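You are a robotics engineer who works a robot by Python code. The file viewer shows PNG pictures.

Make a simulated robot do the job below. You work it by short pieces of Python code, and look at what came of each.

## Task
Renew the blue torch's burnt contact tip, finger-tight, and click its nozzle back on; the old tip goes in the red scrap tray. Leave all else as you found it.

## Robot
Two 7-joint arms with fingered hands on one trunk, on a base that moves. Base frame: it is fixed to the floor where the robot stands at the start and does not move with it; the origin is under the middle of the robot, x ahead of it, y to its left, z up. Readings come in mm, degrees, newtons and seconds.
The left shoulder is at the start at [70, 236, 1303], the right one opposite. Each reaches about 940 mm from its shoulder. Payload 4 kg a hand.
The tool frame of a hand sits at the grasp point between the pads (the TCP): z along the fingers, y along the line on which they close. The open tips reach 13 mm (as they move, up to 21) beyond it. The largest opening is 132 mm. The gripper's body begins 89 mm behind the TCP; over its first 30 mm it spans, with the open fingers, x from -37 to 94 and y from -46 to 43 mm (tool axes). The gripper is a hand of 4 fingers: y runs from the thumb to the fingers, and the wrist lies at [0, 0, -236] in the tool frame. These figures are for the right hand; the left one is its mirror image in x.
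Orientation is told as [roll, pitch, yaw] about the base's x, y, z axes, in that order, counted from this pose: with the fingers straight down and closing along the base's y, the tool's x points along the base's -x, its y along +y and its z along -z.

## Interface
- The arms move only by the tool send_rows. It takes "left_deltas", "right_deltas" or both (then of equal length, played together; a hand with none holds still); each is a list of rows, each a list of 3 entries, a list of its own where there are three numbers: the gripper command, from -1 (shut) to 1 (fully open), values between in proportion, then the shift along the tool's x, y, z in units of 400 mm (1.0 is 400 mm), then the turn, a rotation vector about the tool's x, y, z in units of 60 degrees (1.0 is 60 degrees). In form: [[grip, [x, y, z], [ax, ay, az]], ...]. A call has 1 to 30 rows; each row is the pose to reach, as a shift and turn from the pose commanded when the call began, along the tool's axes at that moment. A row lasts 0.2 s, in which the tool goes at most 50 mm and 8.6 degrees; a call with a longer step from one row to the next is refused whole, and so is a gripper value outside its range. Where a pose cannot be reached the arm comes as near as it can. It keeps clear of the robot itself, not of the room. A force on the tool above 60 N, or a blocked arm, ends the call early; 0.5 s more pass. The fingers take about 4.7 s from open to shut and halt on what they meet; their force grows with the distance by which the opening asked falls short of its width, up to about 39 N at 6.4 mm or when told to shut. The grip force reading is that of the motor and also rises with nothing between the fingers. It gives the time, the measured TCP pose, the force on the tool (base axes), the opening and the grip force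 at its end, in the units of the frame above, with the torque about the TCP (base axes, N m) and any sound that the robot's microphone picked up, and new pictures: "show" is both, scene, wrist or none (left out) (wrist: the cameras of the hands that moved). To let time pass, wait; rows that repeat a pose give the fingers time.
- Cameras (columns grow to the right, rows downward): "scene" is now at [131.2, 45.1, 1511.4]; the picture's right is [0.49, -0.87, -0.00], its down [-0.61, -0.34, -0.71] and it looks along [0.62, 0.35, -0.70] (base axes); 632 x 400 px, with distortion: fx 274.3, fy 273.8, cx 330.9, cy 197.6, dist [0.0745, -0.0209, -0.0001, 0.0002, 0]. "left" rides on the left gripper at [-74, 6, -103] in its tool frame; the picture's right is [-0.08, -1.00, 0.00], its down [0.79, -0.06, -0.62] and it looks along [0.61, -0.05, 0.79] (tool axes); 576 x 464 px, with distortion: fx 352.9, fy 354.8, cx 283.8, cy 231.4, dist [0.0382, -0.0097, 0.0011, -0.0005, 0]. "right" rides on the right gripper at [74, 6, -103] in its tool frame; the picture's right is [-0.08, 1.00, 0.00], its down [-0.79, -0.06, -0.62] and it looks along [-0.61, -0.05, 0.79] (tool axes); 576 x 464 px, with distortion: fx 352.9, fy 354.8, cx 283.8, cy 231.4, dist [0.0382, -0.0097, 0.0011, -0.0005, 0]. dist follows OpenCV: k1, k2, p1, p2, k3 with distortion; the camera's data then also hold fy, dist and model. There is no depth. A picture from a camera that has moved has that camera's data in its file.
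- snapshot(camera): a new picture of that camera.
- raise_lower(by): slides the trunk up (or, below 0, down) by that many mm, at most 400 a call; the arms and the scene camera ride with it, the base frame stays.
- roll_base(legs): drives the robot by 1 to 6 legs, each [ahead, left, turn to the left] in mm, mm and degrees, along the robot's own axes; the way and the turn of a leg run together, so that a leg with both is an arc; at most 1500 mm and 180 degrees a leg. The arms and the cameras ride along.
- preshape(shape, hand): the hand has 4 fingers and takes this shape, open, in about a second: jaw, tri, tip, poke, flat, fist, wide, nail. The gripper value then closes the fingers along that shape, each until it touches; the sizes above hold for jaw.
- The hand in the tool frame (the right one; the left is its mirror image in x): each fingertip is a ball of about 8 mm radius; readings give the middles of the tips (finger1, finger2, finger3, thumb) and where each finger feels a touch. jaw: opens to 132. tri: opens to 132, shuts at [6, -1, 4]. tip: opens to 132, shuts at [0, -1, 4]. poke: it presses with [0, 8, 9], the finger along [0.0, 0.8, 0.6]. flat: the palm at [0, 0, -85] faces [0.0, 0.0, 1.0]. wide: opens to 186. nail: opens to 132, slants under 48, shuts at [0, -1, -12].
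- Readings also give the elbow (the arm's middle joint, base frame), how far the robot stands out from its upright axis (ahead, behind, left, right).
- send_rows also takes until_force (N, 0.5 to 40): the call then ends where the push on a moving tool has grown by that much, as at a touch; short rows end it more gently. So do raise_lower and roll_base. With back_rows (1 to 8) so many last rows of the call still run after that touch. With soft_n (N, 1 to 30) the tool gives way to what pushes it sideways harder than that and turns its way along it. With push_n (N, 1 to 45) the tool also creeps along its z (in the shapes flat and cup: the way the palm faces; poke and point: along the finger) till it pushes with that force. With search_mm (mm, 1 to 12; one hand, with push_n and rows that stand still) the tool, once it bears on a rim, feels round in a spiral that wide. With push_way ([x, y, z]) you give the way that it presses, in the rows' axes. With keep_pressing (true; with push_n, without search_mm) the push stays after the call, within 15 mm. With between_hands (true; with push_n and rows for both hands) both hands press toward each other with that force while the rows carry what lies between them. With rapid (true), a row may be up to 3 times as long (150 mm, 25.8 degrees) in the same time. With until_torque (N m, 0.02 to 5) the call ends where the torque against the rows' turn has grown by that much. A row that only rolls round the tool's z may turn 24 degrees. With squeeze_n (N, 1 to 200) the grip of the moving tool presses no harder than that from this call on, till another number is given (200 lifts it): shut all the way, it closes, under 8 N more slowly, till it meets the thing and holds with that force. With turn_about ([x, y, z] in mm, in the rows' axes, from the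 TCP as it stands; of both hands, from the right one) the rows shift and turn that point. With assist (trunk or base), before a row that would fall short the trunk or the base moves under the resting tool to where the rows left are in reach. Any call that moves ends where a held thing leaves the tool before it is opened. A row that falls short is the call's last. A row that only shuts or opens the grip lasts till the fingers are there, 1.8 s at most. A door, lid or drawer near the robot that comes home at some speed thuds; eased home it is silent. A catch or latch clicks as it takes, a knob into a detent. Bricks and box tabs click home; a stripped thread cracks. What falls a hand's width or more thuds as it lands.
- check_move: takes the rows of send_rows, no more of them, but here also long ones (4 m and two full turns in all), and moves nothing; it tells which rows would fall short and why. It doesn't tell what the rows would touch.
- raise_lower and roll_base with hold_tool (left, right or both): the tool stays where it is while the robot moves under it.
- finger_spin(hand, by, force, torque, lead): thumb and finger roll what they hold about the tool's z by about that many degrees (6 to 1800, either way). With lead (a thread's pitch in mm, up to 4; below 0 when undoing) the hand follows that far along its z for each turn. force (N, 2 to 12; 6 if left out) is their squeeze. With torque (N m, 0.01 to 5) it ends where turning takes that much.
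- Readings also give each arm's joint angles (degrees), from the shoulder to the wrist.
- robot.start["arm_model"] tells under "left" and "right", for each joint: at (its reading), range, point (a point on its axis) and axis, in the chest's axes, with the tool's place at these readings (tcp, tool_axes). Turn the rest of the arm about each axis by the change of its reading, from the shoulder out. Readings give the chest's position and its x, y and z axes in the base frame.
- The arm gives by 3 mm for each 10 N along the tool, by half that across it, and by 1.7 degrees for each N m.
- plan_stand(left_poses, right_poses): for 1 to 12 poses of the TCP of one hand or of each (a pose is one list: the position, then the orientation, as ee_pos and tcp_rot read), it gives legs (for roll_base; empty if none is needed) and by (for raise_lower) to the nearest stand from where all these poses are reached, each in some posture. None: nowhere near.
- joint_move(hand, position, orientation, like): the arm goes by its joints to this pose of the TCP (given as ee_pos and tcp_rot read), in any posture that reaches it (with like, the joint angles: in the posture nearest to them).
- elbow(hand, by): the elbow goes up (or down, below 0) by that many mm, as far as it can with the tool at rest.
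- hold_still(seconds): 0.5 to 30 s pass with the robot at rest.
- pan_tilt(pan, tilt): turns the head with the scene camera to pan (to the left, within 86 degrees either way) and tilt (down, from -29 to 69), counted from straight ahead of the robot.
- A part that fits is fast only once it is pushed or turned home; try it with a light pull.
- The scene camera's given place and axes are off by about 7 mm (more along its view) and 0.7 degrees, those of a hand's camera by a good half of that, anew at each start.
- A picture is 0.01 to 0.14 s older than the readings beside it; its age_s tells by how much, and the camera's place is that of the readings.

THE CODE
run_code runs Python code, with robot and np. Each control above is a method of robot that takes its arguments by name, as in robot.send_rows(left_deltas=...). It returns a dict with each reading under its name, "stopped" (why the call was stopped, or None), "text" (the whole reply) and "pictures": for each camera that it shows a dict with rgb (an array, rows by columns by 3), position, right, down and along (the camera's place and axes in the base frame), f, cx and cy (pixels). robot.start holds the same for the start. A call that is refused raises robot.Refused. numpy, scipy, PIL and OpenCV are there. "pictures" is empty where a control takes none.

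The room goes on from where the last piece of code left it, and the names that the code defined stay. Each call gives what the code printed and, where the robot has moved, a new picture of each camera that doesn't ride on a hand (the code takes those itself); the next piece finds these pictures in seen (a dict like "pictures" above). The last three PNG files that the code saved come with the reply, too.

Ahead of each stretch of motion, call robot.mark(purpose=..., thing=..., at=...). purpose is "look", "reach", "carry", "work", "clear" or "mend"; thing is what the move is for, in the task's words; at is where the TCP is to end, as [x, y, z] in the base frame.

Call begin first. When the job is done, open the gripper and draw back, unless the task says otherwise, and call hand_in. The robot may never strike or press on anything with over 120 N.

Request:
begin()

```text
The code runs in /workdir/runs/start0.
time: 0.0
left_ee_pos: [341.7, 511.1, 1146.9]
left_tcp_rot: [-0.1, 0.2, 0.0]
left_contact_force: [0.2, -0.4, -0.1]
left_moment: [-0.02, 0.0, 0.01]
left_gripper_width: 131.8
left_grasp_force: 0.1
left_shape: jaw
left_fingertips: [[-22.6, 74.4, 4.5], [0.3, 73.8, 5.6], [23.0, 73.2, 4.9], [0.2, -75.8, 3.8]]
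left_joint angles: [117.6, -7.1, 85.0, 118.1, 83.7, 27.8, -113.7]
left_elbow: [377.8, 225.0, 1468.9]
right_ee_pos: [402.1, 78.9, 1208.2]
right_tcp_rot: [0.0, 0.0, 0.0]
right_contact_force: [0.9, -0.4, 0.3]
right_moment: [-0.01, 0.01, -0.01]
right_gripper_width: 132.0
right_grasp_force: 0.0
right_shape: jaw
right_fingertips: [[22.1, 74.2, 5.4], [0.3, 74.3, 4.7], [-22.9, 74.7, 4.9], [0.0, -74.8, 4.3]]
right_joint angles: [145.1, -0.6, -111.0, 102.1, -54.4, 49.1, 108.4]
right_elbow: [278.3, -201.4, 1581.7]
trunk travel left (down, up): [-782.0, 158.0]
robot x, y, heading: [2.1, 6.7, -0.2]
stands out: [463.0, 288.0, 595.0, 299.0]
chest position: [4.6, 0.6, 1302.5]
chest axes: [[1.0, 0.0, -0.0031], [0.0, 1.0, -0.0014], [0.0031, 0.0014, 1.0]]
head pan, tilt: [29.3, 44.2]
at 0 s; pictures: scene
```

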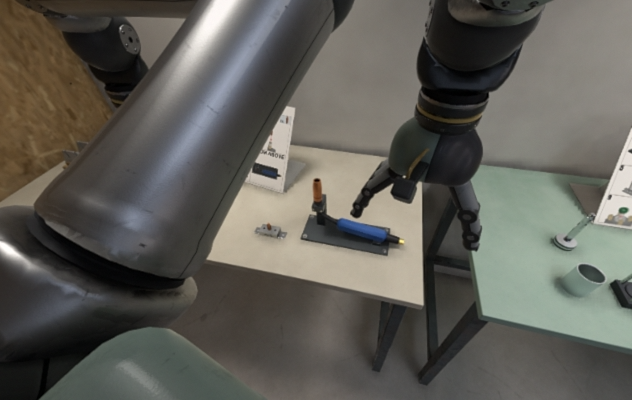

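```python
from PIL import Image
import cv2
print(robot.start.keys())
print(robot.start['text'])
print(robot.start['arm_model'])
def save(p,name,s=2):
    im=Image.fromarray(p['rgb']); im=im.resize((im.width*s,im.height*s),Image.LANCZOS); im.save(name)
P={}
for c in ['scene','left','right']:
    r=robot.snapshot(camera=c)
    p=r['pictures'][c]; P[c]=p
    print(c,{k:v for k,v in p.items() if k!='rgb'})
    save(p,c+'.png')
```

```text
dict_keys(['stopped', 'text', 'time', 'left_ee_pos', 'left_tcp_rot', 'left_contact_force', 'left_moment', 'left_gripper_width', 'left_grasp_force', 'left_shape', 'left_fingertips', 'left_joint angles', 'left_elbow', 'right_ee_pos', 'right_tcp_rot', 'right_contact_force', 'right_moment', 'right_gripper_width', 'right_grasp_force', 'right_shape', 'right_fingertips', 'right_joint angles', 'right_elbow', 'trunk travel left (down, up)', 'robot x, y, heading', 'stands out', 'chest position', 'chest axes', 'head pan, tilt', 'pictures', 'arm_model'])
time: 0.0
left_ee_pos: [341.7, 511.1, 1146.9]
left_tcp_rot: [-0.1, 0.2, 0.0]
left_contact_force: [0.2, -0.4, -0.1]
left_moment: [-0.02, 0.0, 0.01]
left_gripper_width: 131.8
left_grasp_force: 0.1
left_shape: jaw
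left_fingertips: [[-22.6, 74.4, 4.5], [0.3, 73.8, 5.6], [23.0, 73.2, 4.9], [0.2, -75.8, 3.8]]
left_joint angles: [117.6, -7.1, 85.0, 118.1, 83.7, 27.8, -113.7]
left_elbow: [377.8, 225.0, 1468.9]
right_ee_pos: [402.1, 78.9, 1208.2]
right_tcp_rot: [0.0, 0.0, 0.0]
right_contact_force: [0.9, -0.4, 0.3]
right_moment: [-0.01, 0.01, -0.01]
right_gripper_width: 132.0
right_grasp_force: 0.0
right_shape: jaw
right_fingertips: [[22.1, 74.2, 5.4], [0.3, 74.3, 4.7], [-22.9, 74.7, 4.9], [0.0, -74.8, 4.3]]
right_joint angles: [145.1, -0.6, -111.0, 102.1, -54.4, 49.1, 108.4]
right_elbow: [278.3, -201.4, 1581.7]
trunk travel left (down, up): [-782.0, 158.0]
robot x, y, heading: [2.1, 6.7, -0.2]
stands out: [463.0, 288.0, 595.0, 299.0]
chest position: [4.6, 0.6, 1302.5]
chest axes: [[1.0, 0.0, -0.0031], [0.0, 1.0, -0.0014], [0.0031, 0.0014, 1.0]]
head pan, tilt: [29.3, 44.2]
{'left': {'at': [117.58, -7.13, 85.02, 118.08, 83.67, 27.83, -113.73], 'range': [[-66.0, 170.0], [-23.0, 147.0], [-147.0, 147.0], [2.0, 144.0], [-84.0, 84.0], [-115.0, 115.0], [-172.0, 172.0]], 'point': [[66.0, 160.5, 0.7], [66.0, 233.7, 0.8], [157.5, 220.7, 49.0], [373.2, 221.4, 165.6], [299.8, 493.3, 153.0], [333.6, 508.2, 83.8], [333.9, 508.3, 28.8]], 'axis': [[0.0, -1.0, -0.0014], [-0.4658, -0.0012, 0.8849], [-0.8781, 0.1247, -0.462], [-0.4736, -0.0873, 0.8764], [-0.8072, -0.3552, -0.4715], [-0.4025, 0.9154, -0.0005], [-0.0051, -0.0016, 1.0]], 'slides': [False, False, False, False, False, False, False], 'tcp': [334.8, 508.6, -152.6], 'tool_axes': [[-1.0, 0.0, -0.0051], [0.0, 1.0, 0.0016], [0.0051, 0.0016, -1.0]]}, 'right': {'at': [145.13, -0.64, -111.0, 102.12, -54.41, 49.11, 108.37], 'range': [[-66.0, 170.0], [-23.0, 147.0], [-147.0, 147.0], [2.0, 144.0], [-84.0, 84.0], [-115.0, 115.0], [-172.0, 172.0]], 'point':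 [[66.0, -164.1, 0.3], [66.0, -237.3, 0.2], [125.3, -236.3, 85.8], [272.7, -204.5, 279.1], [337.7, 57.2, 196.7], [394.3, 75.9, 145.6], [394.6, 76.0, 90.6]], 'axis': [[0.0, -1.0, -0.0014], [0.8222, 0.0008, -0.5691], [0.5691, 0.0101, 0.8222], [-0.7699, 0.3577, 0.5285], [0.6171, 0.206, 0.7595], [-0.3157, 0.9489, -0.0008], [0.0054, 0.001, -1.0]], 'slides': [False, False, False, False, False, False, False], 'tcp': [395.6, 76.2, -90.7], 'tool_axes': [[-1.0, -0.0006, -0.0054], [-0.0006, 1.0, 0.001], [0.0054, 0.001, -1.0]]}}
scene {'position': array([ 131.2,   45.1, 1511.4]), 'right': array([ 4.898e-01, -8.718e-01, -3.000e-04]), 'down': array([-0.6105, -0.3427, -0.7141]), 'along': array([ 0.6225,  0.3499, -0.7001]), 'f': 274.3, 'cx': 330.9, 'cy': 197.6, 'fy': 273.8, 'dist': array([ 0.0745, -0.0209, -0.0001,  0.0002,  0.    ]), 'model': 'radial', 'age_s': 0.037}
left {'position': array([ 416.4,  518.1, 1249. ]), 'right': array([ 7.80e-02, -9.97e-01,  9.00e-04]), 'down': array([-0.7842, -0.0607,  0.6176]), 'along': array([-0.6156, -0.0489, -0.7865]), 'f': 352.9, 'cx': 283.8, 'cy': 231.4, 'fy': 354.8, 'dist': array([ 0.0382, -0.0097,  0.0011, -0.0005,  0.    ]), 'model': 'radial', 'age_s': 0.015}
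right {'position': array([ 328.8,   84.7, 1313. ]), 'right': array([ 0.0767,  0.997 , -0.0021]), 'down': array([ 0.7862, -0.0591,  0.6151]), 'along': array([ 0.6132, -0.0488, -0.7885]), 'f': 352.9, 'cx': 283.8, 'cy': 231.4, 'fy': 354.8, 'dist': array([ 0.0382, -0.0097,  0.0011, -0.0005,  0.    ]), 'model': 'radial', 'age_s': 0.031}
at 0 s; pictures: scene.png, left.png, right.png
```

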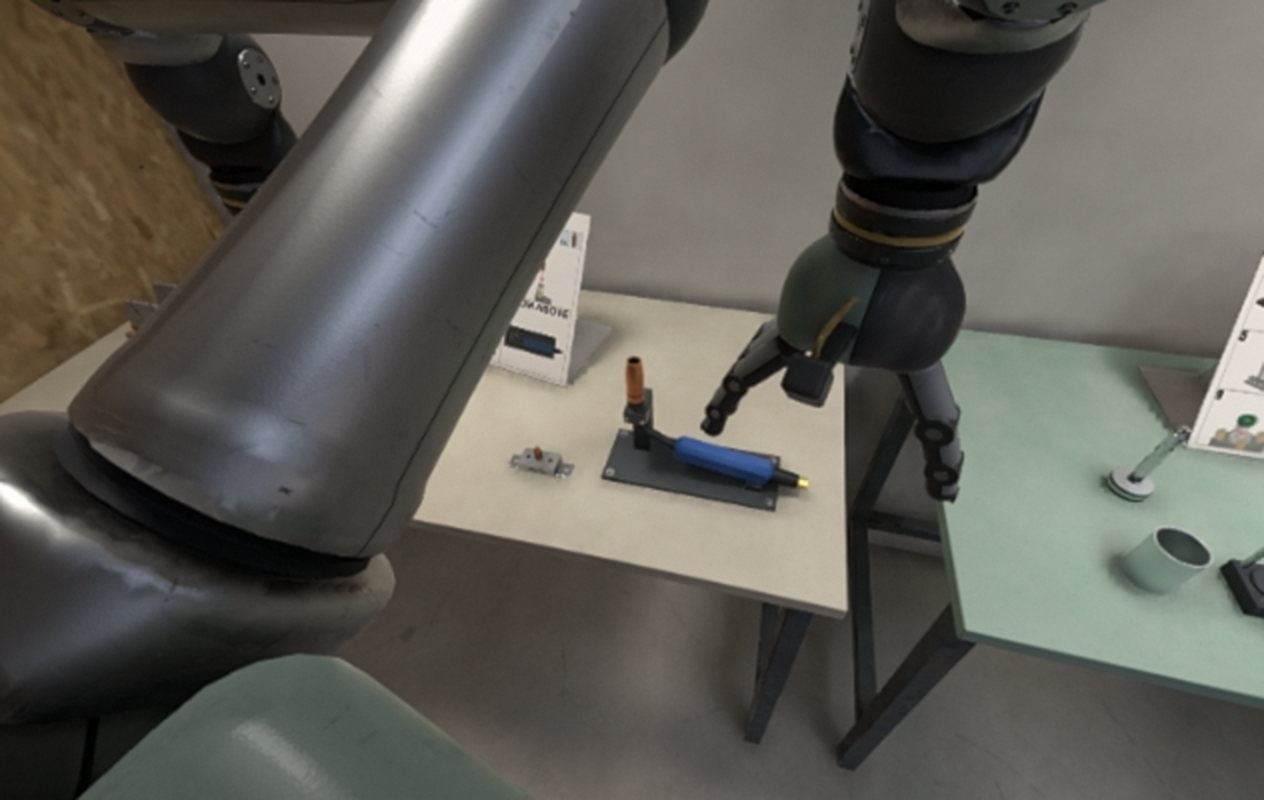

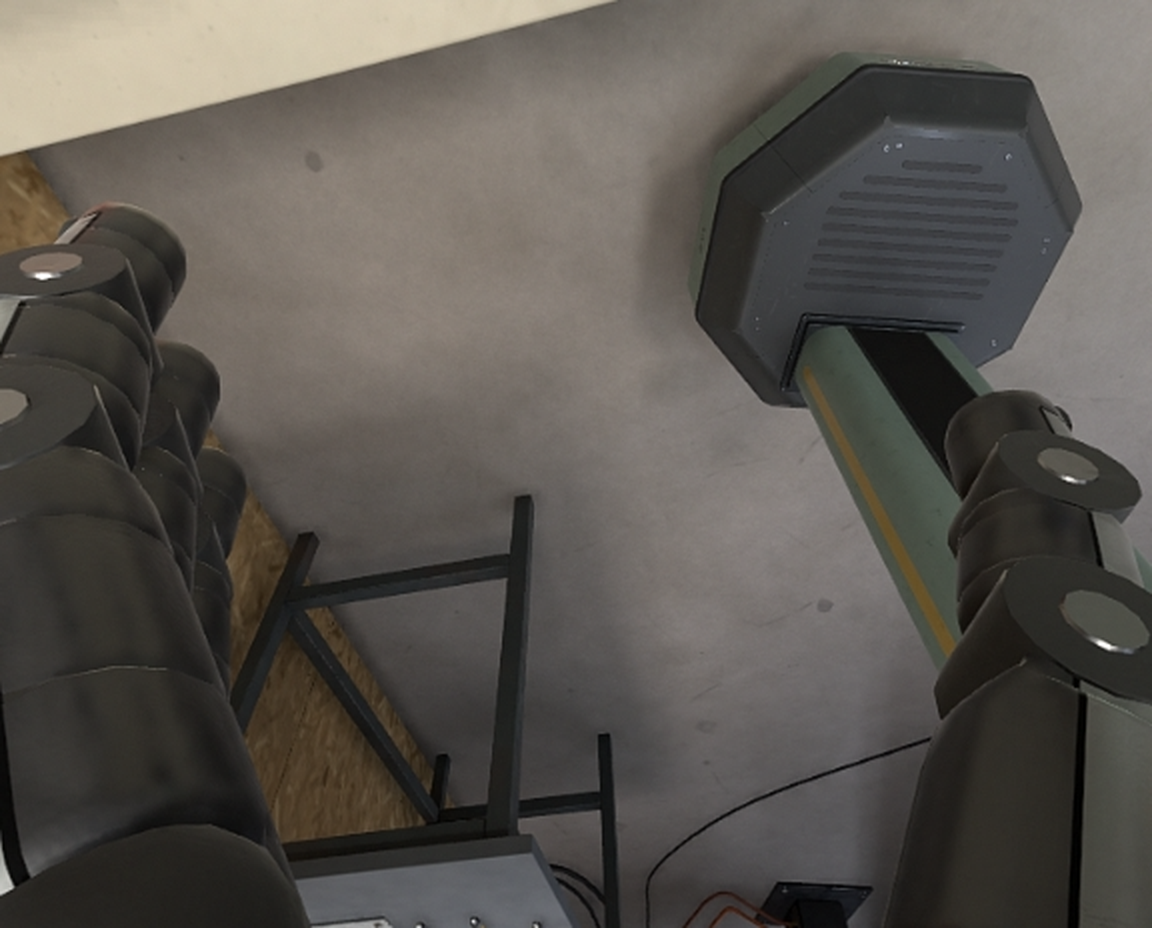

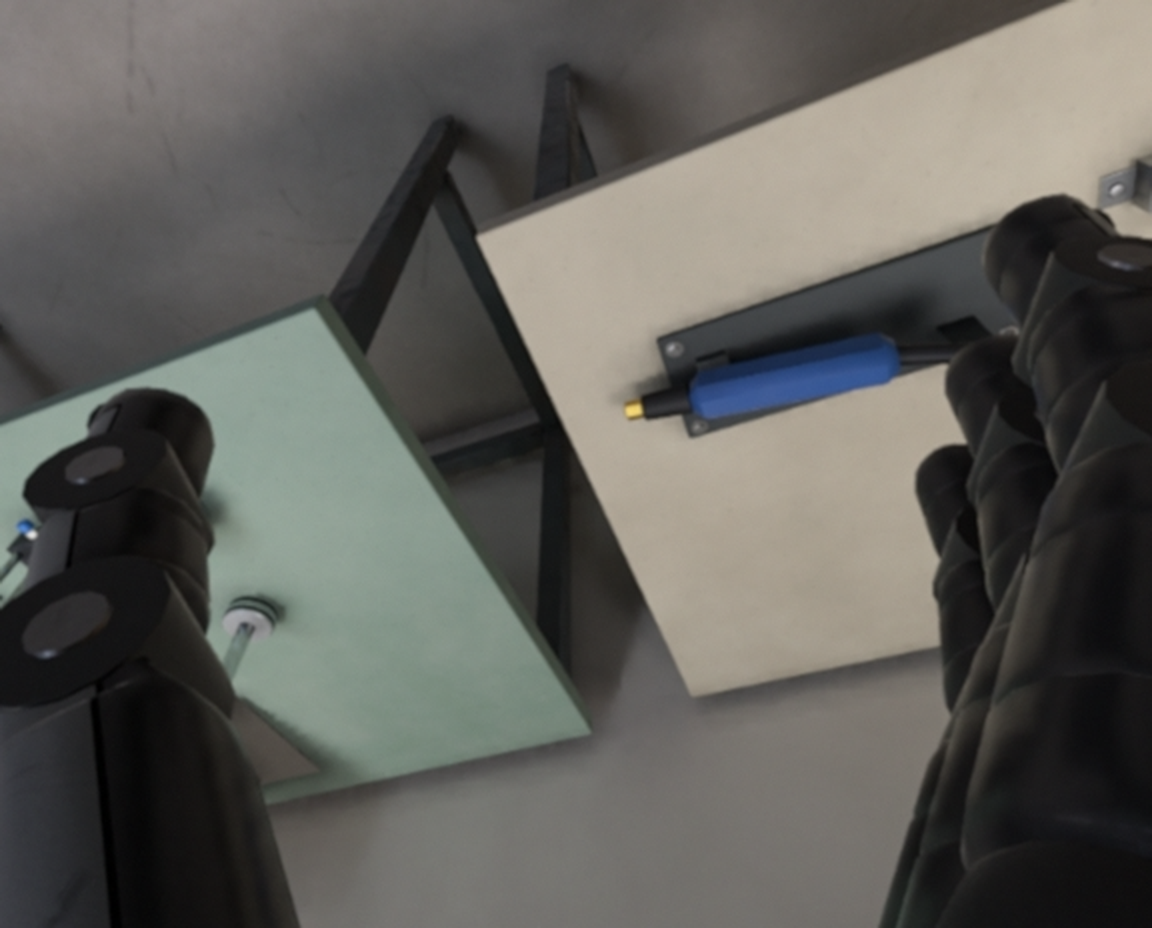

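```python
from scipy.spatial.transform import Rotation as Rot
def ray(p,u,v):
    K=np.array([[p['f'],0,p['cx']],[0,p.get('fy',p['f']),p['cy']],[0,0,1]])
    xy=cv2.undistortPoints(np.array([[[u,v]]],float),K,np.array(p['dist']))[0,0]
    d=xy[0]*np.array(p['right'])+xy[1]*np.array(p['down'])+np.array(p['along'])
    return np.array(p['position'],float),d/np.linalg.norm(d)
def onz(p,u,v,z):
    o,d=ray(p,u,v); return o+d*(z-o[2])/d[2]
def tri(*obs):
    A=np.zeros((3,3));b=np.zeros(3);rs=[]
    for p,u,v in obs:
        o,d=ray(p,u,v);M=np.eye(3)-np.outer(d,d);A+=M;b+=M@o;rs.append((o,M))
    x=np.linalg.solve(A,b)
    return x.round(1),[round(float(np.linalg.norm(M@(x-o))),1) for o,M in rs]
def proj(p,X):
    X=np.array(X,float)-p['position']
    c=np.array([X@p['right'],X@p['down'],X@p['along']])
    K=np.array([[p['f'],0,p['cx']],[0,p.get('fy',p['f']),p['cy']],[0,0,1]])
    uv,_=cv2.projectPoints(c[None],np.zeros(3),np.zeros(3),K,np.array(p['dist']))
    return uv[0,0]
def crop(p,box,name,s=6,grid=True):
    from PIL import ImageDraw
    im=Image.fromarray(p['rgb']).crop(box); im=im.resize((im.width*s,im.height*s),Image.BICUBIC)
    if grid:
        d=ImageDraw.Draw(im)
        st=10 if (box[2]-box[0])<=200 else 50
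        for x in range((box[0]//st+1)*st,box[2],st):
            X=(x-box[0]+.5)*s; d.line([X,0,X,8],fill='red'); d.text((X+2,8),str(x),fill='red')
        for y in range((box[1]//st+1)*st,box[3],st):
            Y=(y-box[1]+.5)*s; d.line([0,Y,8,Y],fill='red'); d.text((10,Y-5),str(y),fill='red')
    im.save(name)
S=P['scene'];R_=P['right']
print('corner',tri((S,423,305),(R_,239,117.5)))
print('far corner',tri((S,421,185),(R_,347,348)))
print('torch end',tri((S,401.5,241.3),(R_,316,205)))
print('screw',tri((S,385,252),(R_,336.5,174.3)))
crop(S,(230,90,430,270),'a.png',6)
```

```text
corner (array([495.6,   5.3, 856.5]), [7.7, 7.7])
far corner (array([ 506.7,   94.8, 1198.1]), [12.1, 12.1])
torch end (array([556.4,  98.1, 977.7]), [5.6, 5.6])
screw (array([541.4, 126.4, 934.3]), [5.0, 5.0])
at 0 s; pictures: a.png
```

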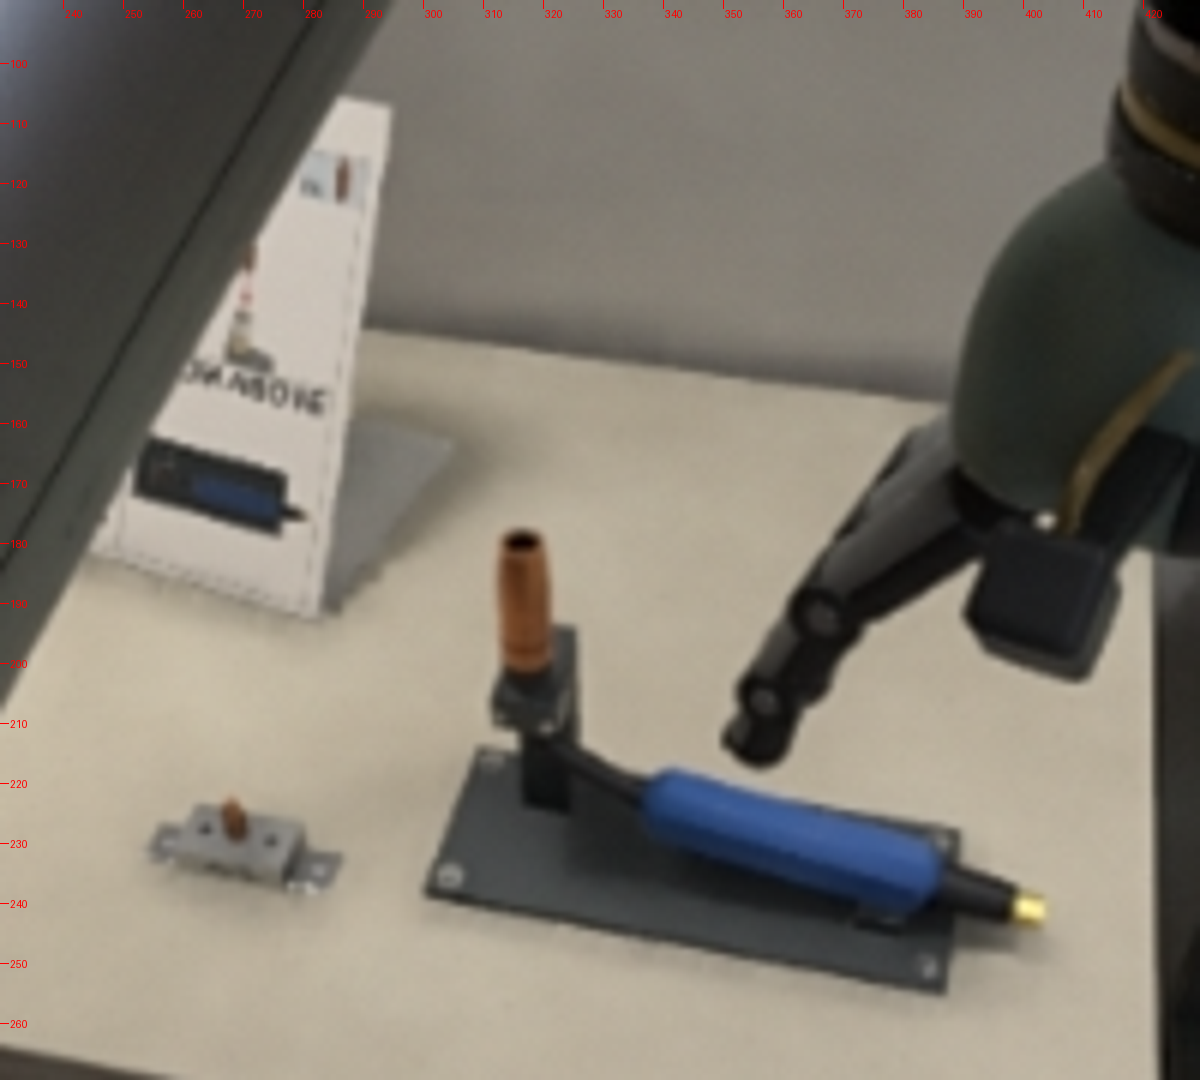

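```python
from scipy.optimize import least_squares
AM=robot.start['arm_model']
R0=np.diag([-1.,1,-1])
def rpy2R(rpy): return Rot.from_euler('xyz',rpy,degrees=True).as_matrix()@R0
def R2rpy(R): return Rot.from_matrix(R@R0.T).as_euler('xyz',degrees=True)
def fk(hand,q):
    m=AM[hand]; T=np.eye(4); pts=[]
    for i in range(7):
        p=np.array(m['point'][i]); a=np.array(m['axis'][i]); a=a/np.linalg.norm(a)
        pts.append(T[:3,:3]@p+T[:3,3])
        Ri=Rot.from_rotvec(a*np.radians(q[i]-m['at'][i])).as_matrix()
        Ti=np.eye(4);Ti[:3,:3]=Ri;Ti[:3,3]=p-Ri@p
        T=T@Ti
    tcp=T[:3,:3]@np.array(m['tcp'])+T[:3,3]
    R=T[:3,:3]@np.array(m['tool_axes']).T
    return tcp,R,np.array(pts)
def ik_all(hand,pos,R,chest,n=40,seed=0):
    m=AM[hand]; rg=np.array(m['range']); rs=np.random.RandomState(seed); out=[]
    for k in range(n):
        q0=rs.uniform(rg[:,0],rg[:,1])
        def f(q):
            t,Rq,_=fk(hand,q); return np.r_[t+chest-pos,300*Rot.from_matrix(Rq@R.T).as_rotvec()]
        s=least_squares(f,q0,bounds=(rg[:,0],rg[:,1]),max_nfev=60)
        if s.cost<1: out.append((s.x.round(0),(fk(hand,s.x)[2][3]+chest).round(0)))
    return sorted(out,key=lambda o:o[1][2])
ch=np.array(robot.start['chest position'])
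for o in ik_all('left',np.array([341.7,511.1,1146.9]),rpy2R([0,0,0]),ch,30): print(o)
for z in (850,900,930):
    print(z,[onz(S,*uv,z).round() for uv in [(423,305),(207,260),(421,157),(290,144),(268,235),(320,224),(283,192),(245,182),(65,162),(0,202)]])
```

```text
(array([  17.,  118.,  -11.,  117.,  -84.,   27., -158.]), array([  54.,  543., 1464.]))
(array([  17.,  118.,  -11.,  117.,  -84.,   27., -158.]), array([  54.,  543., 1465.]))
(array([  14.,  126.,  -15.,  118.,  -73.,   31., -156.]), array([  52.,  519., 1504.]))
(array([ 130.,   -7.,   97.,  119.,   67.,   33., -116.]), array([ 341.,  224., 1523.]))
(array([   9.,  137.,  -21.,  120.,  -57.,   36., -152.]), array([  59.,  479., 1552.]))
(array([ 140.,   -5.,  108.,  120.,   51.,   37., -120.]), array([ 299.,  233., 1567.]))
850 [array([503.,  -2., 850.]), array([337., 553., 850.]), array([1100.,  175.,  850.]), array([920., 689., 850.]), array([486., 462., 850.]), array([599., 347., 850.]), array([662., 536., 850.]), array([637., 687., 850.]), array([ 397., 1342.,  850.]), array([ 183., 1289.,  850.])]
900 [array([475.,   1., 900.]), array([322., 515., 900.]), array([1026.,  165.,  900.]), array([860., 640., 900.]), array([459., 430., 900.]), array([564., 325., 900.]), array([621., 499., 900.]), array([599., 639., 900.]), array([ 377., 1244.,  900.]), array([ 179., 1195.,  900.])]
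930 [array([458.,   4., 930.]), array([312., 492., 930.]), array([982., 159., 930.]), array([824., 611., 930.]), array([443., 411., 930.]), array([543., 311., 930.]), array([597., 477., 930.]), array([576., 610., 930.]), array([ 364., 1185.,  930.]), array([ 177., 1138.,  930.])]
at 0 s; pictures: none, as the robot has not moved
```

```python
for yaw in (195,150,100):
  for pos,c in (([340,520,1130],ch),([340,520,1100],ch+[0,0,150]),([250,600,1100],ch+[0,0,150])):
    print(yaw,pos,c)
    for o in ik_all('left',np.array(pos,float),rpy2R([0,0,yaw]),c,16): print('   ',o)
crop(S,(0,60,200,260),'a.png',5)
```

```text
195 [340, 520, 1130] [4.6000e+00 6.0000e-01 1.3025e+03]
    (array([ 18., 116., -14., 117., -84.,  25.,  36.]), array([  53.,  550., 1451.]))
    (array([115.,  -5.,  86., 117.,  84.,  25.,  81.]), array([ 386.,  236., 1451.]))
    (array([121.,  -5.,  92., 118.,  76.,  28.,  80.]), array([ 370.,  233., 1482.]))
    (array([123.,  -5.,  93., 118.,  73.,  29.,  79.]), array([ 364.,  233., 1491.]))
    (array([  6., 141., -26., 120., -49.,  35.,  44.]), array([  71.,  465., 1565.]))
195 [340, 520, 1100] [4.6000e+00 6.0000e-01 1.4525e+03]
    (array([ 90.,  -2.,  98., 114.,  83.,  -3.,  83.]), array([ 419.,  252., 1452.]))
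    (array([107.,   2., 113., 116.,  62.,   5.,  78.]), array([ 405.,  276., 1543.]))
195 [250, 600, 1100] [4.6000e+00 6.0000e-01 1.4525e+03]
    (array([ 89.,  16.,  97., 111.,  84.,  -3.,  68.]), array([ 396.,  361., 1446.]))
    (array([ 93.,  17.,  99., 111.,  80.,  -1.,  68.]), array([ 394.,  363., 1465.]))
    (array([ 81., 111., -92., 111., -79.,  -1.,  15.]), array([ -25.,  569., 1468.]))
    (array([ 27., 117., -62., 114., -52.,  10.,  23.]), array([  22.,  556., 1579.]))
    (array([119.,  24., 113., 115.,  47.,  11.,  58.]), array([ 343.,  400., 1595.]))
    (array([137.,  31., 121., 116.,  24.,  16.,  50.]), array([ 276.,  437., 1649.]))
150 [340, 520, 1130] [4.6000e+00 6.0000e-01 1.3025e+03]
    (array([115.,  -5.,  87., 117.,  83.,  25.,  36.]), array([ 385.,  235., 1455.]))
    (array([ 17., 119., -15., 117., -79.,  26.,  -9.]), array([  52.,  541., 1468.]))
    (array([124.,  -5.,  95., 118.,  71.,  29.,  34.]), array([ 359.,  234., 1499.]))
    (array([ 12., 128., -19., 119., -67.,  30.,  -6.]), array([  55.,  514., 1511.]))
    (array([  7., 139., -25., 120., -51.,  35.,  -2.]), array([  68.,  472., 1559.]))
    (array([  4., 143., -28., 120., -44.,  36.,  -0.]), array([  77.,  453., 1575.]))
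    (array([149.,   1., 117., 121.,  35.,  37.,  24.]), array([ 263.,  267., 1592.]))
    (array([170.,  16., 138., 122.,  -7.,  40.,  11.]), array([ 150.,  353., 1622.]))
150 [340, 520, 1100] [4.6000e+00 6.0000e-01 1.4525e+03]
    (array([ 90.,  -2.,  97., 114.,  83.,  -3.,  38.]), array([ 419.,  252., 1449.]))
    (array([ 26.,  99., -41., 115., -73.,   1., -10.]), array([  76.,  581., 1495.]))
    (array([ 16., 101., -34., 116., -70.,   3.,  -9.]), array([  81.,  578., 1511.]))
    (array([ 10., 104., -30., 116., -66.,   4.,  -8.]), array([  85.,  576., 1524.]))
    (array([ -2., 110., -26., 117., -57.,   7.,  -5.]), array([ 102.,  565., 1561.]))
    (array([135.,  21., 136., 119.,  19.,  14.,  20.]), array([ 311.,  377., 1662.]))
    (array([140.,  26., 140., 119.,   9.,  15.,  17.]), array([ 284.,  404., 1671.]))
150 [250, 600, 1100] [4.6000e+00 6.0000e-01 1.4525e+03]
    (array([ 97.,  17., 101., 112.,  75.,   1.,  22.]), array([ 391.,  367., 1486.]))
    (array([117.,  23., 112., 115.,  50.,  10.,  14.]), array([ 351.,  395., 1584.]))
    (array([ 21., 119., -60., 115., -47.,  11., -21.]), array([  34.,  551., 1594.]))
    (array([ 16., 120., -58., 115., -44.,  12., -20.]), array([  44.,  547., 1606.]))
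    (array([-39., 147., -58., 116.,  18.,  16.,   3.]), array([ 255.,  447., 1659.]))
    (array([170.,  48., 127., 116., -18.,  16., -11.]), array([ 126.,  510., 1659.]))
    (array([-17., 135., -54., 117., -10.,  17.,  -8.]), array([ 154.,  497., 1667.]))
    (array([148.,  37., 124., 117.,   9.,  17.,  -1.]), array([ 223.,  464., 1668.]))
100 [340, 520, 1130] [4.6000e+00 6.0000e-01 1.3025e+03]
    (array([ 18., 116., -14., 117., -84.,  25., -59.]), array([  53.,  550., 1451.]))
    (array([ 18., 116., -14., 117., -84.,  25., -59.]), array([  54.,  550., 1451.]))
    (array([127.,  -5.,  98., 119.,  67.,  30., -17.]), array([ 350.,  235., 1512.]))
    (array([  8., 136., -23., 120., -56.,  33., -53.]), array([  63.,  484., 1546.]))
    (array([141.,  -2., 110., 120.,  47.,  35., -22.]), array([ 298.,  250., 1568.]))
    (array([  4., 143., -28., 121., -44.,  36., -50.]), array([  77.,  453., 1575.]))
    (array([  4., 144., -28., 121., -44.,  36., -50.]), array([  78.,  452., 1576.]))
    (array([  3., 146., -29., 121., -39.,  37., -49.]), array([  84.,  439., 1585.]))
    (array([170.,  17., 138., 122.,  -7.,  40., -39.]), array([ 150.,  353., 1622.]))
100 [340, 520, 1100] [4.6000e+00 6.0000e-01 1.4525e+03]
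    (array([  96.,   96., -103.,  114.,  -84.,   -3.,  -62.]), array([  68.,  583., 1446.]))
    (array([  97.,   96., -104.,  114.,  -84.,   -3.,  -62.]), array([  68.,  583., 1446.]))
    (array([ 48.,  97., -60., 115., -78.,  -1., -61.]), array([  72.,  583., 1474.]))
    (array([ 15., 102., -33., 116., -69.,   3., -59.]), array([  82.,  578., 1513.]))
    (array([109.,   3., 115., 117.,  59.,   6., -17.]), array([ 400.,  282., 1556.]))
    (array([115.,   6., 120., 118.,  51.,   9., -20.]), array([ 388.,  297., 1585.]))
    (array([140.,  26., 140., 119.,  10.,  15., -33.]), array([ 285.,  402., 1671.]))
100 [250, 600, 1100] [4.6000e+00 6.0000e-01 1.4525e+03]
    (array([ 75., 111., -88., 112., -77.,   1., -80.]), array([ -23.,  569., 1480.]))
    (array([114.,  22., 111., 114.,  55.,   9., -34.]), array([ 361.,  389., 1569.]))
    (array([124.,  25., 115., 115.,  41.,  12., -39.]), array([ 328.,  408., 1611.]))
    (array([  2., 126., -54., 116., -31.,  14., -65.]), array([  83.,  530., 1638.]))
    (array([134.,  30., 120., 116.,  28.,  15., -44.]), array([ 287.,  431., 1644.]))
    (array([-37., 146., -58., 117.,  16.,  16., -48.]), array([ 249.,  450., 1661.]))
    (array([-36., 145., -57., 117.,  14.,  16., -49.]), array([ 241.,  454., 1663.]))
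at 0 s; pictures: a.png
```

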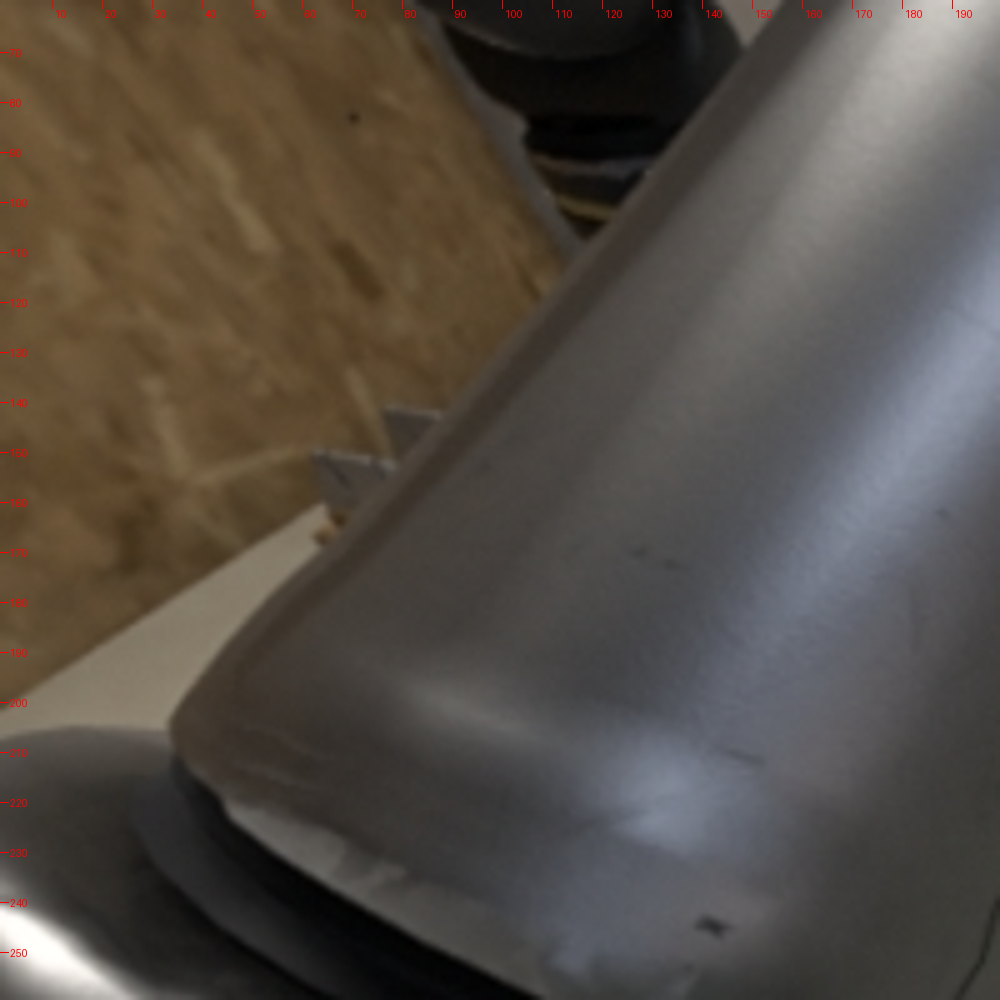

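```python
def Rz(a): return Rot.from_euler('z',a,degrees=True).as_matrix()
def Ry(a): return Rot.from_euler('y',a,degrees=True).as_matrix()
def Rx(a): return Rot.from_euler('x',a,degrees=True).as_matrix()
Rl=Rz(16.6)@Ry(-10)@Rz(180)@R0
pos=np.array([360,515,1140.])
sol=ik_all('left',pos,Rl,ch,20)
for o in sol: print(o)
like=min(sol,key=lambda o:np.linalg.norm(o[0]-np.array([14,122,-16,119,-72,25,40])))[0]
print(like,R2rpy(Rl))
robot.mark(purpose='look',thing='card, spare tip and red scrap tray',at=pos.tolist())
r=robot.joint_move(hand='left',position=pos.tolist(),orientation=R2rpy(Rl).tolist(),like=like.tolist())
print(r['text'])
def snap(c): return robot.snapshot(camera=c)['pictures'][c]
L1=snap('left');S1=snap('scene')
Image.fromarray(L1['rgb']).rotate(180).resize((1152,928),Image.LANCZOS).save('left.png'); save(S1,'scene.png')
```

```text
(array([118.,  -7.,  86., 122.,  83.,  18.,  79.]), array([ 377.,  223., 1469.]))
(array([130.,  -7.,  97., 124.,  67.,  22.,  76.]), array([ 339.,  222., 1526.]))
(array([ 15., 138., -27., 125., -49.,  26.,  48.]), array([  33.,  479., 1549.]))
(array([ 14., 139., -28., 125., -46.,  27.,  48.]), array([  36.,  471., 1557.]))
(array([ 13., 140., -28., 125., -45.,  27.,  49.]), array([  37.,  468., 1560.]))
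[ 15. 138. -27. 125. -49.  26.  48.] [   0.    10.  -163.4]
Traceback (most recent call last):
  File "code5", line 12, in <module>
    r=robot.joint_move(hand='left',position=pos.tolist(),orientation=R2rpy(Rl).tolist(),like=like.tolist())
Refused: it found no way there; nothing moved
at 0 s; pictures: scene
```

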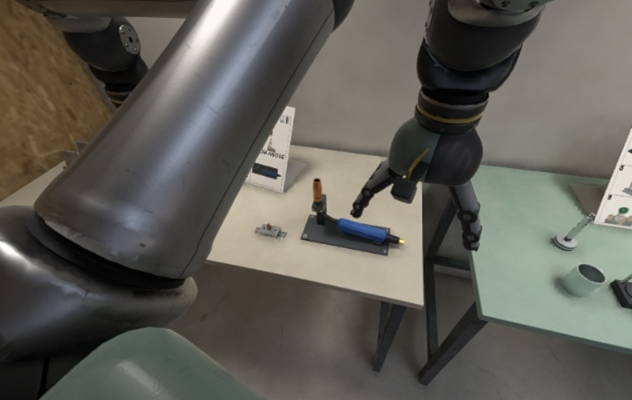

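```python
for dz in (0,120):
    c=np.array([0,0,1302.5+dz])
    for pos in ([530,-50,1020],[463,80,930]):
        print('left',dz,pos)
        for o in ik_all('left',np.array(pos,float),rpy2R([0,0,160]),c,14): print('   ',o)
for tilt in (30,45):
    Rl=Rz(16.6)@Ry(-tilt)@Rz(180)@R0
    print('look',tilt)
    for o in ik_all('left',np.array([400,520,1120.]),Rl,ch,24): print('   ',o)
```

```text
left 0 [530, -50, 1020]
    (array([ 99.,   1., -99.,  76., -84.,  11.,  56.]), array([ 410.,  206., 1357.]))
    (array([ 101.,    0., -101.,   77.,  -82.,   13.,   56.]), array([ 408.,  206., 1365.]))
left 0 [463, 80, 930]
    (array([ 86.,  25., -96., 105., -84.,  -5.,  60.]), array([ 393.,  352., 1277.]))
    (array([ 87.,  25., -97., 105., -82.,  -5.,  60.]), array([ 394.,  350., 1284.]))
    (array([ 87.,  25., -97., 105., -82.,  -5.,  60.]), array([ 394.,  350., 1284.]))
    (array([ 88.,  25., -98., 105., -82.,  -4.,  60.]), array([ 395.,  350., 1287.]))
left 120 [530, -50, 1020]
    (array([  27.,  -15.,  -28.,   83.,    2., -114.,  -80.]), array([ 240.,  129., 1140.]))
    (array([  25.,  -20.,  -19.,   82.,  -21., -114.,  -65.]), array([ 231.,  107., 1143.]))
    (array([ 81.,  -0., -94.,  68., -83.,  -6.,  48.]), array([ 409.,  201., 1370.]))
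    (array([ 82.,  -0., -94.,  68., -83.,  -6.,  48.]), array([ 409.,  201., 1371.]))
    (array([  87.,   -1., -103.,   71.,  -77.,    1.,   52.]), array([ 412.,  199., 1397.]))
left 120 [463, 80, 930]
    (array([   6.,   -5.,  -17.,  101.,  -10., -109.,  -83.]), array([ 133.,  194., 1083.]))
    (array([   6.,  -15.,   -3.,   99.,  -43., -111.,  -64.]), array([ 134.,  143., 1093.]))
    (array([ 65.,  23., -87.,  92., -83., -23.,  46.]), array([ 367.,  341., 1283.]))
    (array([ 65.,  23., -88.,  92., -83., -23.,  47.]), array([ 367.,  341., 1284.]))
look 30
    (array([117.,  -5.,  91., 131.,  84.,  -6.,  68.]), array([ 380.,  237., 1465.]))
    (array([118.,  -5.,  91., 131.,  83.,  -6.,  68.]), array([ 379.,  237., 1466.]))
    (array([120.,  -5.,  92., 132.,  81.,  -6.,  68.]), array([ 374.,  237., 1475.]))
    (array([123.,  -4.,  95., 132.,  78.,  -5.,  68.]), array([ 365.,  239., 1490.]))
    (array([ 30., 129., -39., 133., -43.,   1.,  47.]), array([ -11.,  515., 1493.]))
    (array([ 29., 130., -39., 133., -42.,   1.,  47.]), array([ -10.,  514., 1495.]))
    (array([131.,  -3., 101., 132.,  68.,  -3.,  67.]), array([ 338.,  244., 1527.]))
    (array([142.,  -0., 110., 133.,  54.,  -1.,  64.]), array([ 290.,  262., 1573.]))
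    (array([144.,   1., 111., 133.,  51.,  -0.,  64.]), array([ 281.,  267., 1580.]))
    (array([170.,  15., 128., 134.,  16.,   3.,  58.]), array([ 149.,  347., 1624.]))
    (array([170.,  15., 129., 134.,  16.,   3.,  58.]), array([ 146.,  350., 1624.]))
look 45
    (array([-51.,  60.,  80., 140., -83., -20.,  32.]), array([ -40.,  551., 1206.]))
    (array([-52.,  60.,  80., 140., -82., -20.,  32.]), array([ -42.,  551., 1209.]))
    (array([-62.,  61.,  86., 140., -77., -20.,  32.]), array([ -54.,  553., 1233.]))
    (array([-66.,  61.,  88., 140., -74., -19.,  32.]), array([ -59.,  553., 1244.]))
    (array([104., 119., -87., 140., -69., -19.,  33.]), array([ -68.,  553., 1270.]))
    (array([ 60., 126., -64., 141., -41., -16.,  35.]), array([ -78.,  533., 1406.]))
    (array([ 46., 130., -59., 141., -30., -16.,  37.]), array([ -65.,  517., 1456.]))
    (array([ 42., 132., -58., 141., -26., -16.,  37.]), array([ -58.,  510., 1473.]))
    (array([126.,   5.,  99., 140.,  84., -20.,  48.]), array([ 350.,  296., 1502.]))
    (array([135.,   7., 104., 140.,  73., -19.,  48.]), array([ 317.,  304., 1540.]))
    (array([140.,   8., 106., 140.,  67., -19.,  47.]), array([ 293.,  314., 1559.]))
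    (array([143.,   9., 108., 141.,  63., -18.,  47.]), array([ 280.,  318., 1570.]))
    (array([ 14., 146., -56., 141.,   2., -15.,  40.]), array([  23.,  450., 1573.]))
    (array([ 12., 147., -56., 141.,   5., -15.,  41.]), array([  30.,  445., 1578.]))
    (array([163.,  17., 117., 141.,  39., -16.,  45.]), array([ 176.,  364., 1609.]))
at 0 s; pictures: none, as the robot has not moved
```

```python
def ik_near(hand,pos,R,chest,q0,fix3=None):
    rg=np.array(AM[hand]['range'])
    def f(q):
        t,Rq,_=fk(hand,q); e=np.r_[t+chest-pos,300*Rot.from_matrix(Rq@R.T).as_rotvec()]
        return np.r_[e,(q[2]-fix3)*3] if fix3 is not None else np.r_[e,0.002*(q-q0)]
    q0=np.clip(np.array(q0,float),rg[:,0]+.1,rg[:,1]-.1)
    s=least_squares(f,q0,bounds=(rg[:,0],rg[:,1]))
    return s.x.round(0),round(s.cost,1),(fk(hand,s.x)[2][3]+chest).round(0)
for dz in (0,140):
    c=np.array([0,0,1302.5+dz])
    for pos in ([520,0,1020],[455,130,930]):
        print('left',dz,pos)
        for q3 in (-60,-80,-100,-115,-130,-145): print('   ',ik_near('left',np.array(pos,float),rpy2R([0,0,160]),c,[87,25,q3,105,-70,-5,60],q3))
for tilt in (30,40):
    Rl=Rz(16.6)@Ry(-tilt)@Rz(180)@R0
    print('look',tilt)
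    for q3 in (40,20,0,-20,-40): print('   ',ik_near('left',np.array([430,560,1090.]),Rl,ch+[0,0,140],[0,30,q3,110,0,-70,0],q3))
```

```text
left 0 [520, 0, 1020]
    (array([ 89.,  19., -85.,  94., -84.,  -1.,  55.]), np.float64(4388.5), array([ 404.,  318., 1298.]))
    (array([ 95.,  14., -92.,  91., -84.,   5.,  57.]), np.float64(1004.6), array([ 409.,  289., 1333.]))
    (array([ 101.,    9., -100.,   87.,  -82.,   11.,   58.]), np.float64(0.0), array([ 408.,  260., 1364.]))
    (array([ 111.,    7., -115.,   91.,  -67.,   21.,   64.]), np.float64(0.0), array([ 395.,  246., 1419.]))
    (array([ 122.,    1., -130.,   94.,  -49.,   29.,   72.]), np.float64(0.0), array([ 372.,  217., 1470.]))
    (array([ 131.,   -7., -145.,   96.,  -26.,   35.,   84.]), np.float64(0.0), array([ 341.,  171., 1509.]))
left 0 [455, 130, 930]
    (array([ 67.,  43., -76., 113., -84., -15.,  46.]), np.float64(2851.7), array([ 322.,  449., 1205.]))
    (array([ 79.,  37., -88., 111., -84.,  -9.,  53.]), np.float64(601.7), array([ 356.,  419., 1250.]))
    (array([  89.,   33., -100.,  111.,  -80.,   -4.,   58.]), np.float64(0.0), array([ 375.,  395., 1294.]))
    (array([ 100.,   30., -115.,  112.,  -68.,    1.,   61.]), np.float64(0.0), array([ 379.,  381., 1348.]))
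    (array([ 111.,   24., -130.,  114.,  -54.,    6.,   65.]), np.float64(0.0), array([ 379.,  352., 1404.]))
    (array([ 121.,   14., -145.,  115.,  -37.,   11.,   71.]), np.float64(0.0), array([ 372.,  301., 1457.]))
left 140 [520, 0, 1020]
    (array([ 64.,  14., -74.,  78., -84., -25.,  37.]), np.float64(2226.2), array([ 380.,  289., 1301.]))
    (array([ 73.,  11., -86.,  78., -84., -15.,  45.]), np.float64(318.8), array([ 399.,  270., 1348.]))
    (array([  83.,    8., -100.,   79.,  -78.,   -5.,   51.]), np.float64(0.0), array([ 411.,  252., 1396.]))
    (array([  92.,    5., -115.,   82.,  -66.,    6.,   57.]), np.float64(0.0), array([ 415.,  238., 1446.]))
    (array([ 102.,    0., -130.,   85.,  -51.,   15.,   66.]), np.float64(0.0), array([ 410.,  210., 1495.]))
    (array([ 110.,   -8., -145.,   88.,  -32.,   22.,   77.]), np.float64(0.0), array([ 395.,  168., 1538.]))
left 140 [455, 130, 930]
    (array([ 45.,  32., -65.,  94., -84., -36.,  30.]), np.float64(521.3), array([ 295.,  395., 1235.]))
    (array([ 57.,  30., -80.,  94., -84., -28.,  39.]), np.float64(0.0), array([ 334.,  382., 1277.]))
    (array([  70.,   30., -100.,   96.,  -72.,  -19.,   45.]), np.float64(0.0), array([ 363.,  381., 1333.]))
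    (array([  81.,   27., -115.,   98.,  -62.,  -12.,   50.]), np.float64(0.0), array([ 382.,  367., 1379.]))
    (array([  90.,   21., -130.,  100.,  -50.,   -6.,   56.]), np.float64(0.0), array([ 398.,  338., 1425.]))
    (array([  99.,   13., -145.,  101.,  -36.,   -0.,   64.]), np.float64(0.0), array([ 409.,  292., 1471.]))
look 30
    (array([   8.,    8.,   40.,  118.,   49., -107., -158.]), np.float64(0.0), array([ 143.,  303., 1109.]))
    (array([-19.,  64.,  28., 112., -79., -34.,  19.]), np.float64(823.5), array([  51.,  553., 1302.]))
    (array([-16.,  93.,  -2., 112., -56., -22.,  36.]), np.float64(1841.4), array([ 106.,  581., 1455.]))
    (array([-18., 120., -27., 118., -19., -15.,  44.]), np.float64(615.7), array([ 148.,  543., 1587.]))
    (array([ -7., 119., -40., 119., -13., -14.,  38.]), np.float64(0.0), array([ 113.,  549., 1589.]))
look 40
    (array([-38.,  50.,  43., 120., -59., -36.,  -1.]), np.float64(85.6), array([ -37.,  514., 1265.]))
    (array([-34.,  57.,  33., 118., -56., -41.,   5.]), np.float64(1668.8), array([  -5.,  536., 1284.]))
    (array([-24., 104.,  -8., 119., -35., -34.,  42.]), np.float64(3423.4), array([ 131.,  573., 1502.]))
    (array([-29., 125., -31., 121.,   2., -29.,  44.]), np.float64(1256.1), array([ 184.,  527., 1596.]))
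    (array([-32., 132., -42., 122.,  22., -26.,  40.]), np.float64(31.6), array([ 204.,  507., 1615.]))
at 0 s; pictures: none, as the robot has not moved
```

```python
qs=np.array(AM['left']['at'])
c2=ch+[0,0,140]
for tilt,yaw,pos in ((35,16.6,[430,520,1100.]),(35,10,[400,520,1100.]),(25,16.6,[400,500,1080.])):
    Rl=Rz(yaw)@Ry(-tilt)@Rz(180)@R0
    print('look',tilt,pos)
    for q3 in (60,40,20,0): print('   ',ik_near('left',np.array(pos),Rl,c2,[0,10,q3,110,0,-70,-130],q3))
Rl=Rz(16.6)@Ry(-35)@Rz(180)@R0
q1=ik_near('left',np.array([430,520,1100.]),Rl,c2,[0,10,30,110,0,-70,-130],30)[0]
for t in np.linspace(0,1,9):
    q=qs+(q1-qs)*t; a,b,c=fk('left',q); print(q.round(),(a+c2).round(),b[:,2].round(2),(c[3]+c2).round())
```

```text
look 35 [430, 520, 1100.0]
    (array([  20.,  -14.,   60.,  127.,    3., -101., -140.]), np.float64(0.0), array([ 203.,  178., 1126.]))
    (array([   7.,   -1.,   40.,  126.,   45., -103., -156.]), np.float64(0.0), array([ 136.,  251., 1101.]))
    (array([  -3.,   21.,   21.,  124.,   84., -110., -166.]), np.float64(21.4), array([  84.,  370., 1122.]))
    (array([  -6.,   31.,   10.,  125.,   84., -109., -149.]), np.float64(1053.9), array([  72.,  420., 1148.]))
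look 35 [400, 520, 1100.0]
    (array([  18.,  -11.,   60.,  129.,   20., -107., -161.]), np.float64(0.0), array([ 193.,  195., 1119.]))
    (array([   3.,    4.,   40.,  127.,   59., -111., -172.]), np.float64(2.0), array([ 111.,  281., 1100.]))
    (array([  -7.,   22.,   25.,  127.,   84., -115., -172.]), np.float64(212.8), array([  61.,  375., 1124.]))
    (array([ -10.,   30.,   14.,  129.,   84., -112., -157.]), np.float64(1925.5), array([  51.,  416., 1146.]))
look 25 [400, 500, 1080.0]
    (array([  17.,  -13.,   60.,  128.,  -12., -108., -124.]), np.float64(0.0), array([ 186.,  182., 1118.]))
    (array([   2.,   -0.,   40.,  128.,   27., -108., -138.]), np.float64(0.0), array([ 108.,  254., 1097.]))
    (array([  -9.,   24.,   20.,  125.,   73., -114., -152.]), np.float64(0.0), array([  53.,  384., 1129.]))
    (array([ -11.,   37.,    7.,  126.,   84., -115., -144.]), np.float64(493.2), array([  49.,  445., 1166.]))
[ 118.   -7.   85.  118.   84.   28. -114.] [ 339.  509. 1290.] [ 0.01  0.   -1.  ] [ 378.  222. 1608.]
[ 103.   -5.   78.  119.   82.   11. -120.] [ 328.  583. 1260.] [ 0.01  0.25 -0.97] [ 409.  235. 1529.]
[  88.   -3.   71.  120.   80.   -6. -126.] [ 316.  652. 1257.] [ 0.    0.5  -0.86] [ 419.  247. 1445.]
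[  74.   -1.   64.  121.   78.  -22. -133.] [ 317.  705. 1275.] [ 0.05  0.71 -0.7 ] [ 409.  258. 1361.]
[  59.    1.   58.  122.   76.  -39. -139.] [ 342.  731. 1295.] [ 0.17  0.83 -0.54] [ 378.  270. 1282.]
[  45.    4.   51.  122.   75.  -56. -145.] [ 388.  723. 1296.] [ 0.36  0.82 -0.44] [ 328.  281. 1213.]
[  30.    6.   44.  123.   73.  -73. -151.] [ 435.  681. 1261.] [ 0.55  0.69 -0.47] [ 264.  291. 1158.]
[  16.    8.   37.  124.   71.  -89. -158.] [ 456.  609. 1190.] [ 0.64  0.46 -0.62] [ 188.  301. 1121.]
[   1.   10.   30.  125.   69. -106. -164.] [ 429.  518. 1099.] [ 0.55  0.16 -0.82] [ 105.  311. 1105.]
at 0 s; pictures: none, as the robot has not moved
```

```python
Rl=Rz(16.6)@Ry(-30)@Rz(180)@R0
pos=np.array([400,520,1135.])
like=ik_near('left',pos,Rl,c2,[12,-6,50,127,30,-102,-150],50); print(like)
robot.mark(purpose='look',thing='card, spare tip and red scrap tray',at=pos.tolist())
r=robot.raise_lower(by=140)
print(r['stopped'],r['chest position'])
r=robot.joint_move(hand='left',position=pos.tolist(),orientation=R2rpy(Rl).tolist(),like=like[0].tolist())
print(r['text'])
def snap(c): return robot.snapshot(camera=c)['pictures'][c]
L1=snap('left');S1=snap('scene')
Image.fromarray(L1['rgb']).rotate(180).resize((1152,928),Image.LANCZOS).save('left.png'); save(S1,'scene.png')
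```

```text
(array([  12.,   -2.,   50.,  131.,   15., -113., -138.]), np.float64(0.0), array([ 163.,  244., 1107.]))
None [4.1, 1.7, 1442.9]
time: 8.1
left_ee_pos: [400.7, 519.1, 1134.7]
left_tcp_rot: [-0.2, 29.9, -163.5]
left_contact_force: [0.0, 0.6, -0.2]
left_moment: [0.0, 0.0, -0.03]
left_gripper_width: 131.9
left_grasp_force: 0.0
left_shape: jaw
left_fingertips: [[-22.6, 74.4, 4.5], [0.3, 73.8, 5.6], [23.0, 73.2, 4.9], [0.2, -75.8, 3.8]]
left_joint angles: [12.0, -2.7, 49.9, 132.2, 14.6, -113.5, -137.2]
left_elbow: [160.4, 245.7, 1103.9]
right_ee_pos: [402.9, 79.9, 1349.7]
right_tcp_rot: [-0.1, 0.1, 0.0]
right_contact_force: [0.0, -0.9, -1.4]
right_moment: [0.01, -0.04, -0.02]
right_gripper_width: 132.0
right_grasp_force: 0.0
right_shape: jaw
right_fingertips: [[22.1, 74.2, 5.4], [0.3, 74.3, 4.7], [-22.9, 74.7, 4.9], [0.0, -74.8, 4.3]]
right_joint angles: [145.1, -0.7, -111.0, 101.9, -54.6, 49.3, 108.1]
right_elbow: [278.9, -200.2, 1721.3]
trunk travel left (down, up): [-922.0, 18.0]
robot x, y, heading: [2.1, 6.7, -0.2]
stands out: [456.0, 288.0, 607.0, 299.0]
chest position: [3.0, 1.8, 1441.8]
chest axes: [[1.0, 0.0, -0.0025], [0.0, 1.0, -0.0013], [0.0025, 0.0013, 1.0]]
head pan, tilt: [29.3, 44.2]
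at 8 s; pictures: scene, left.png, scene.png
```

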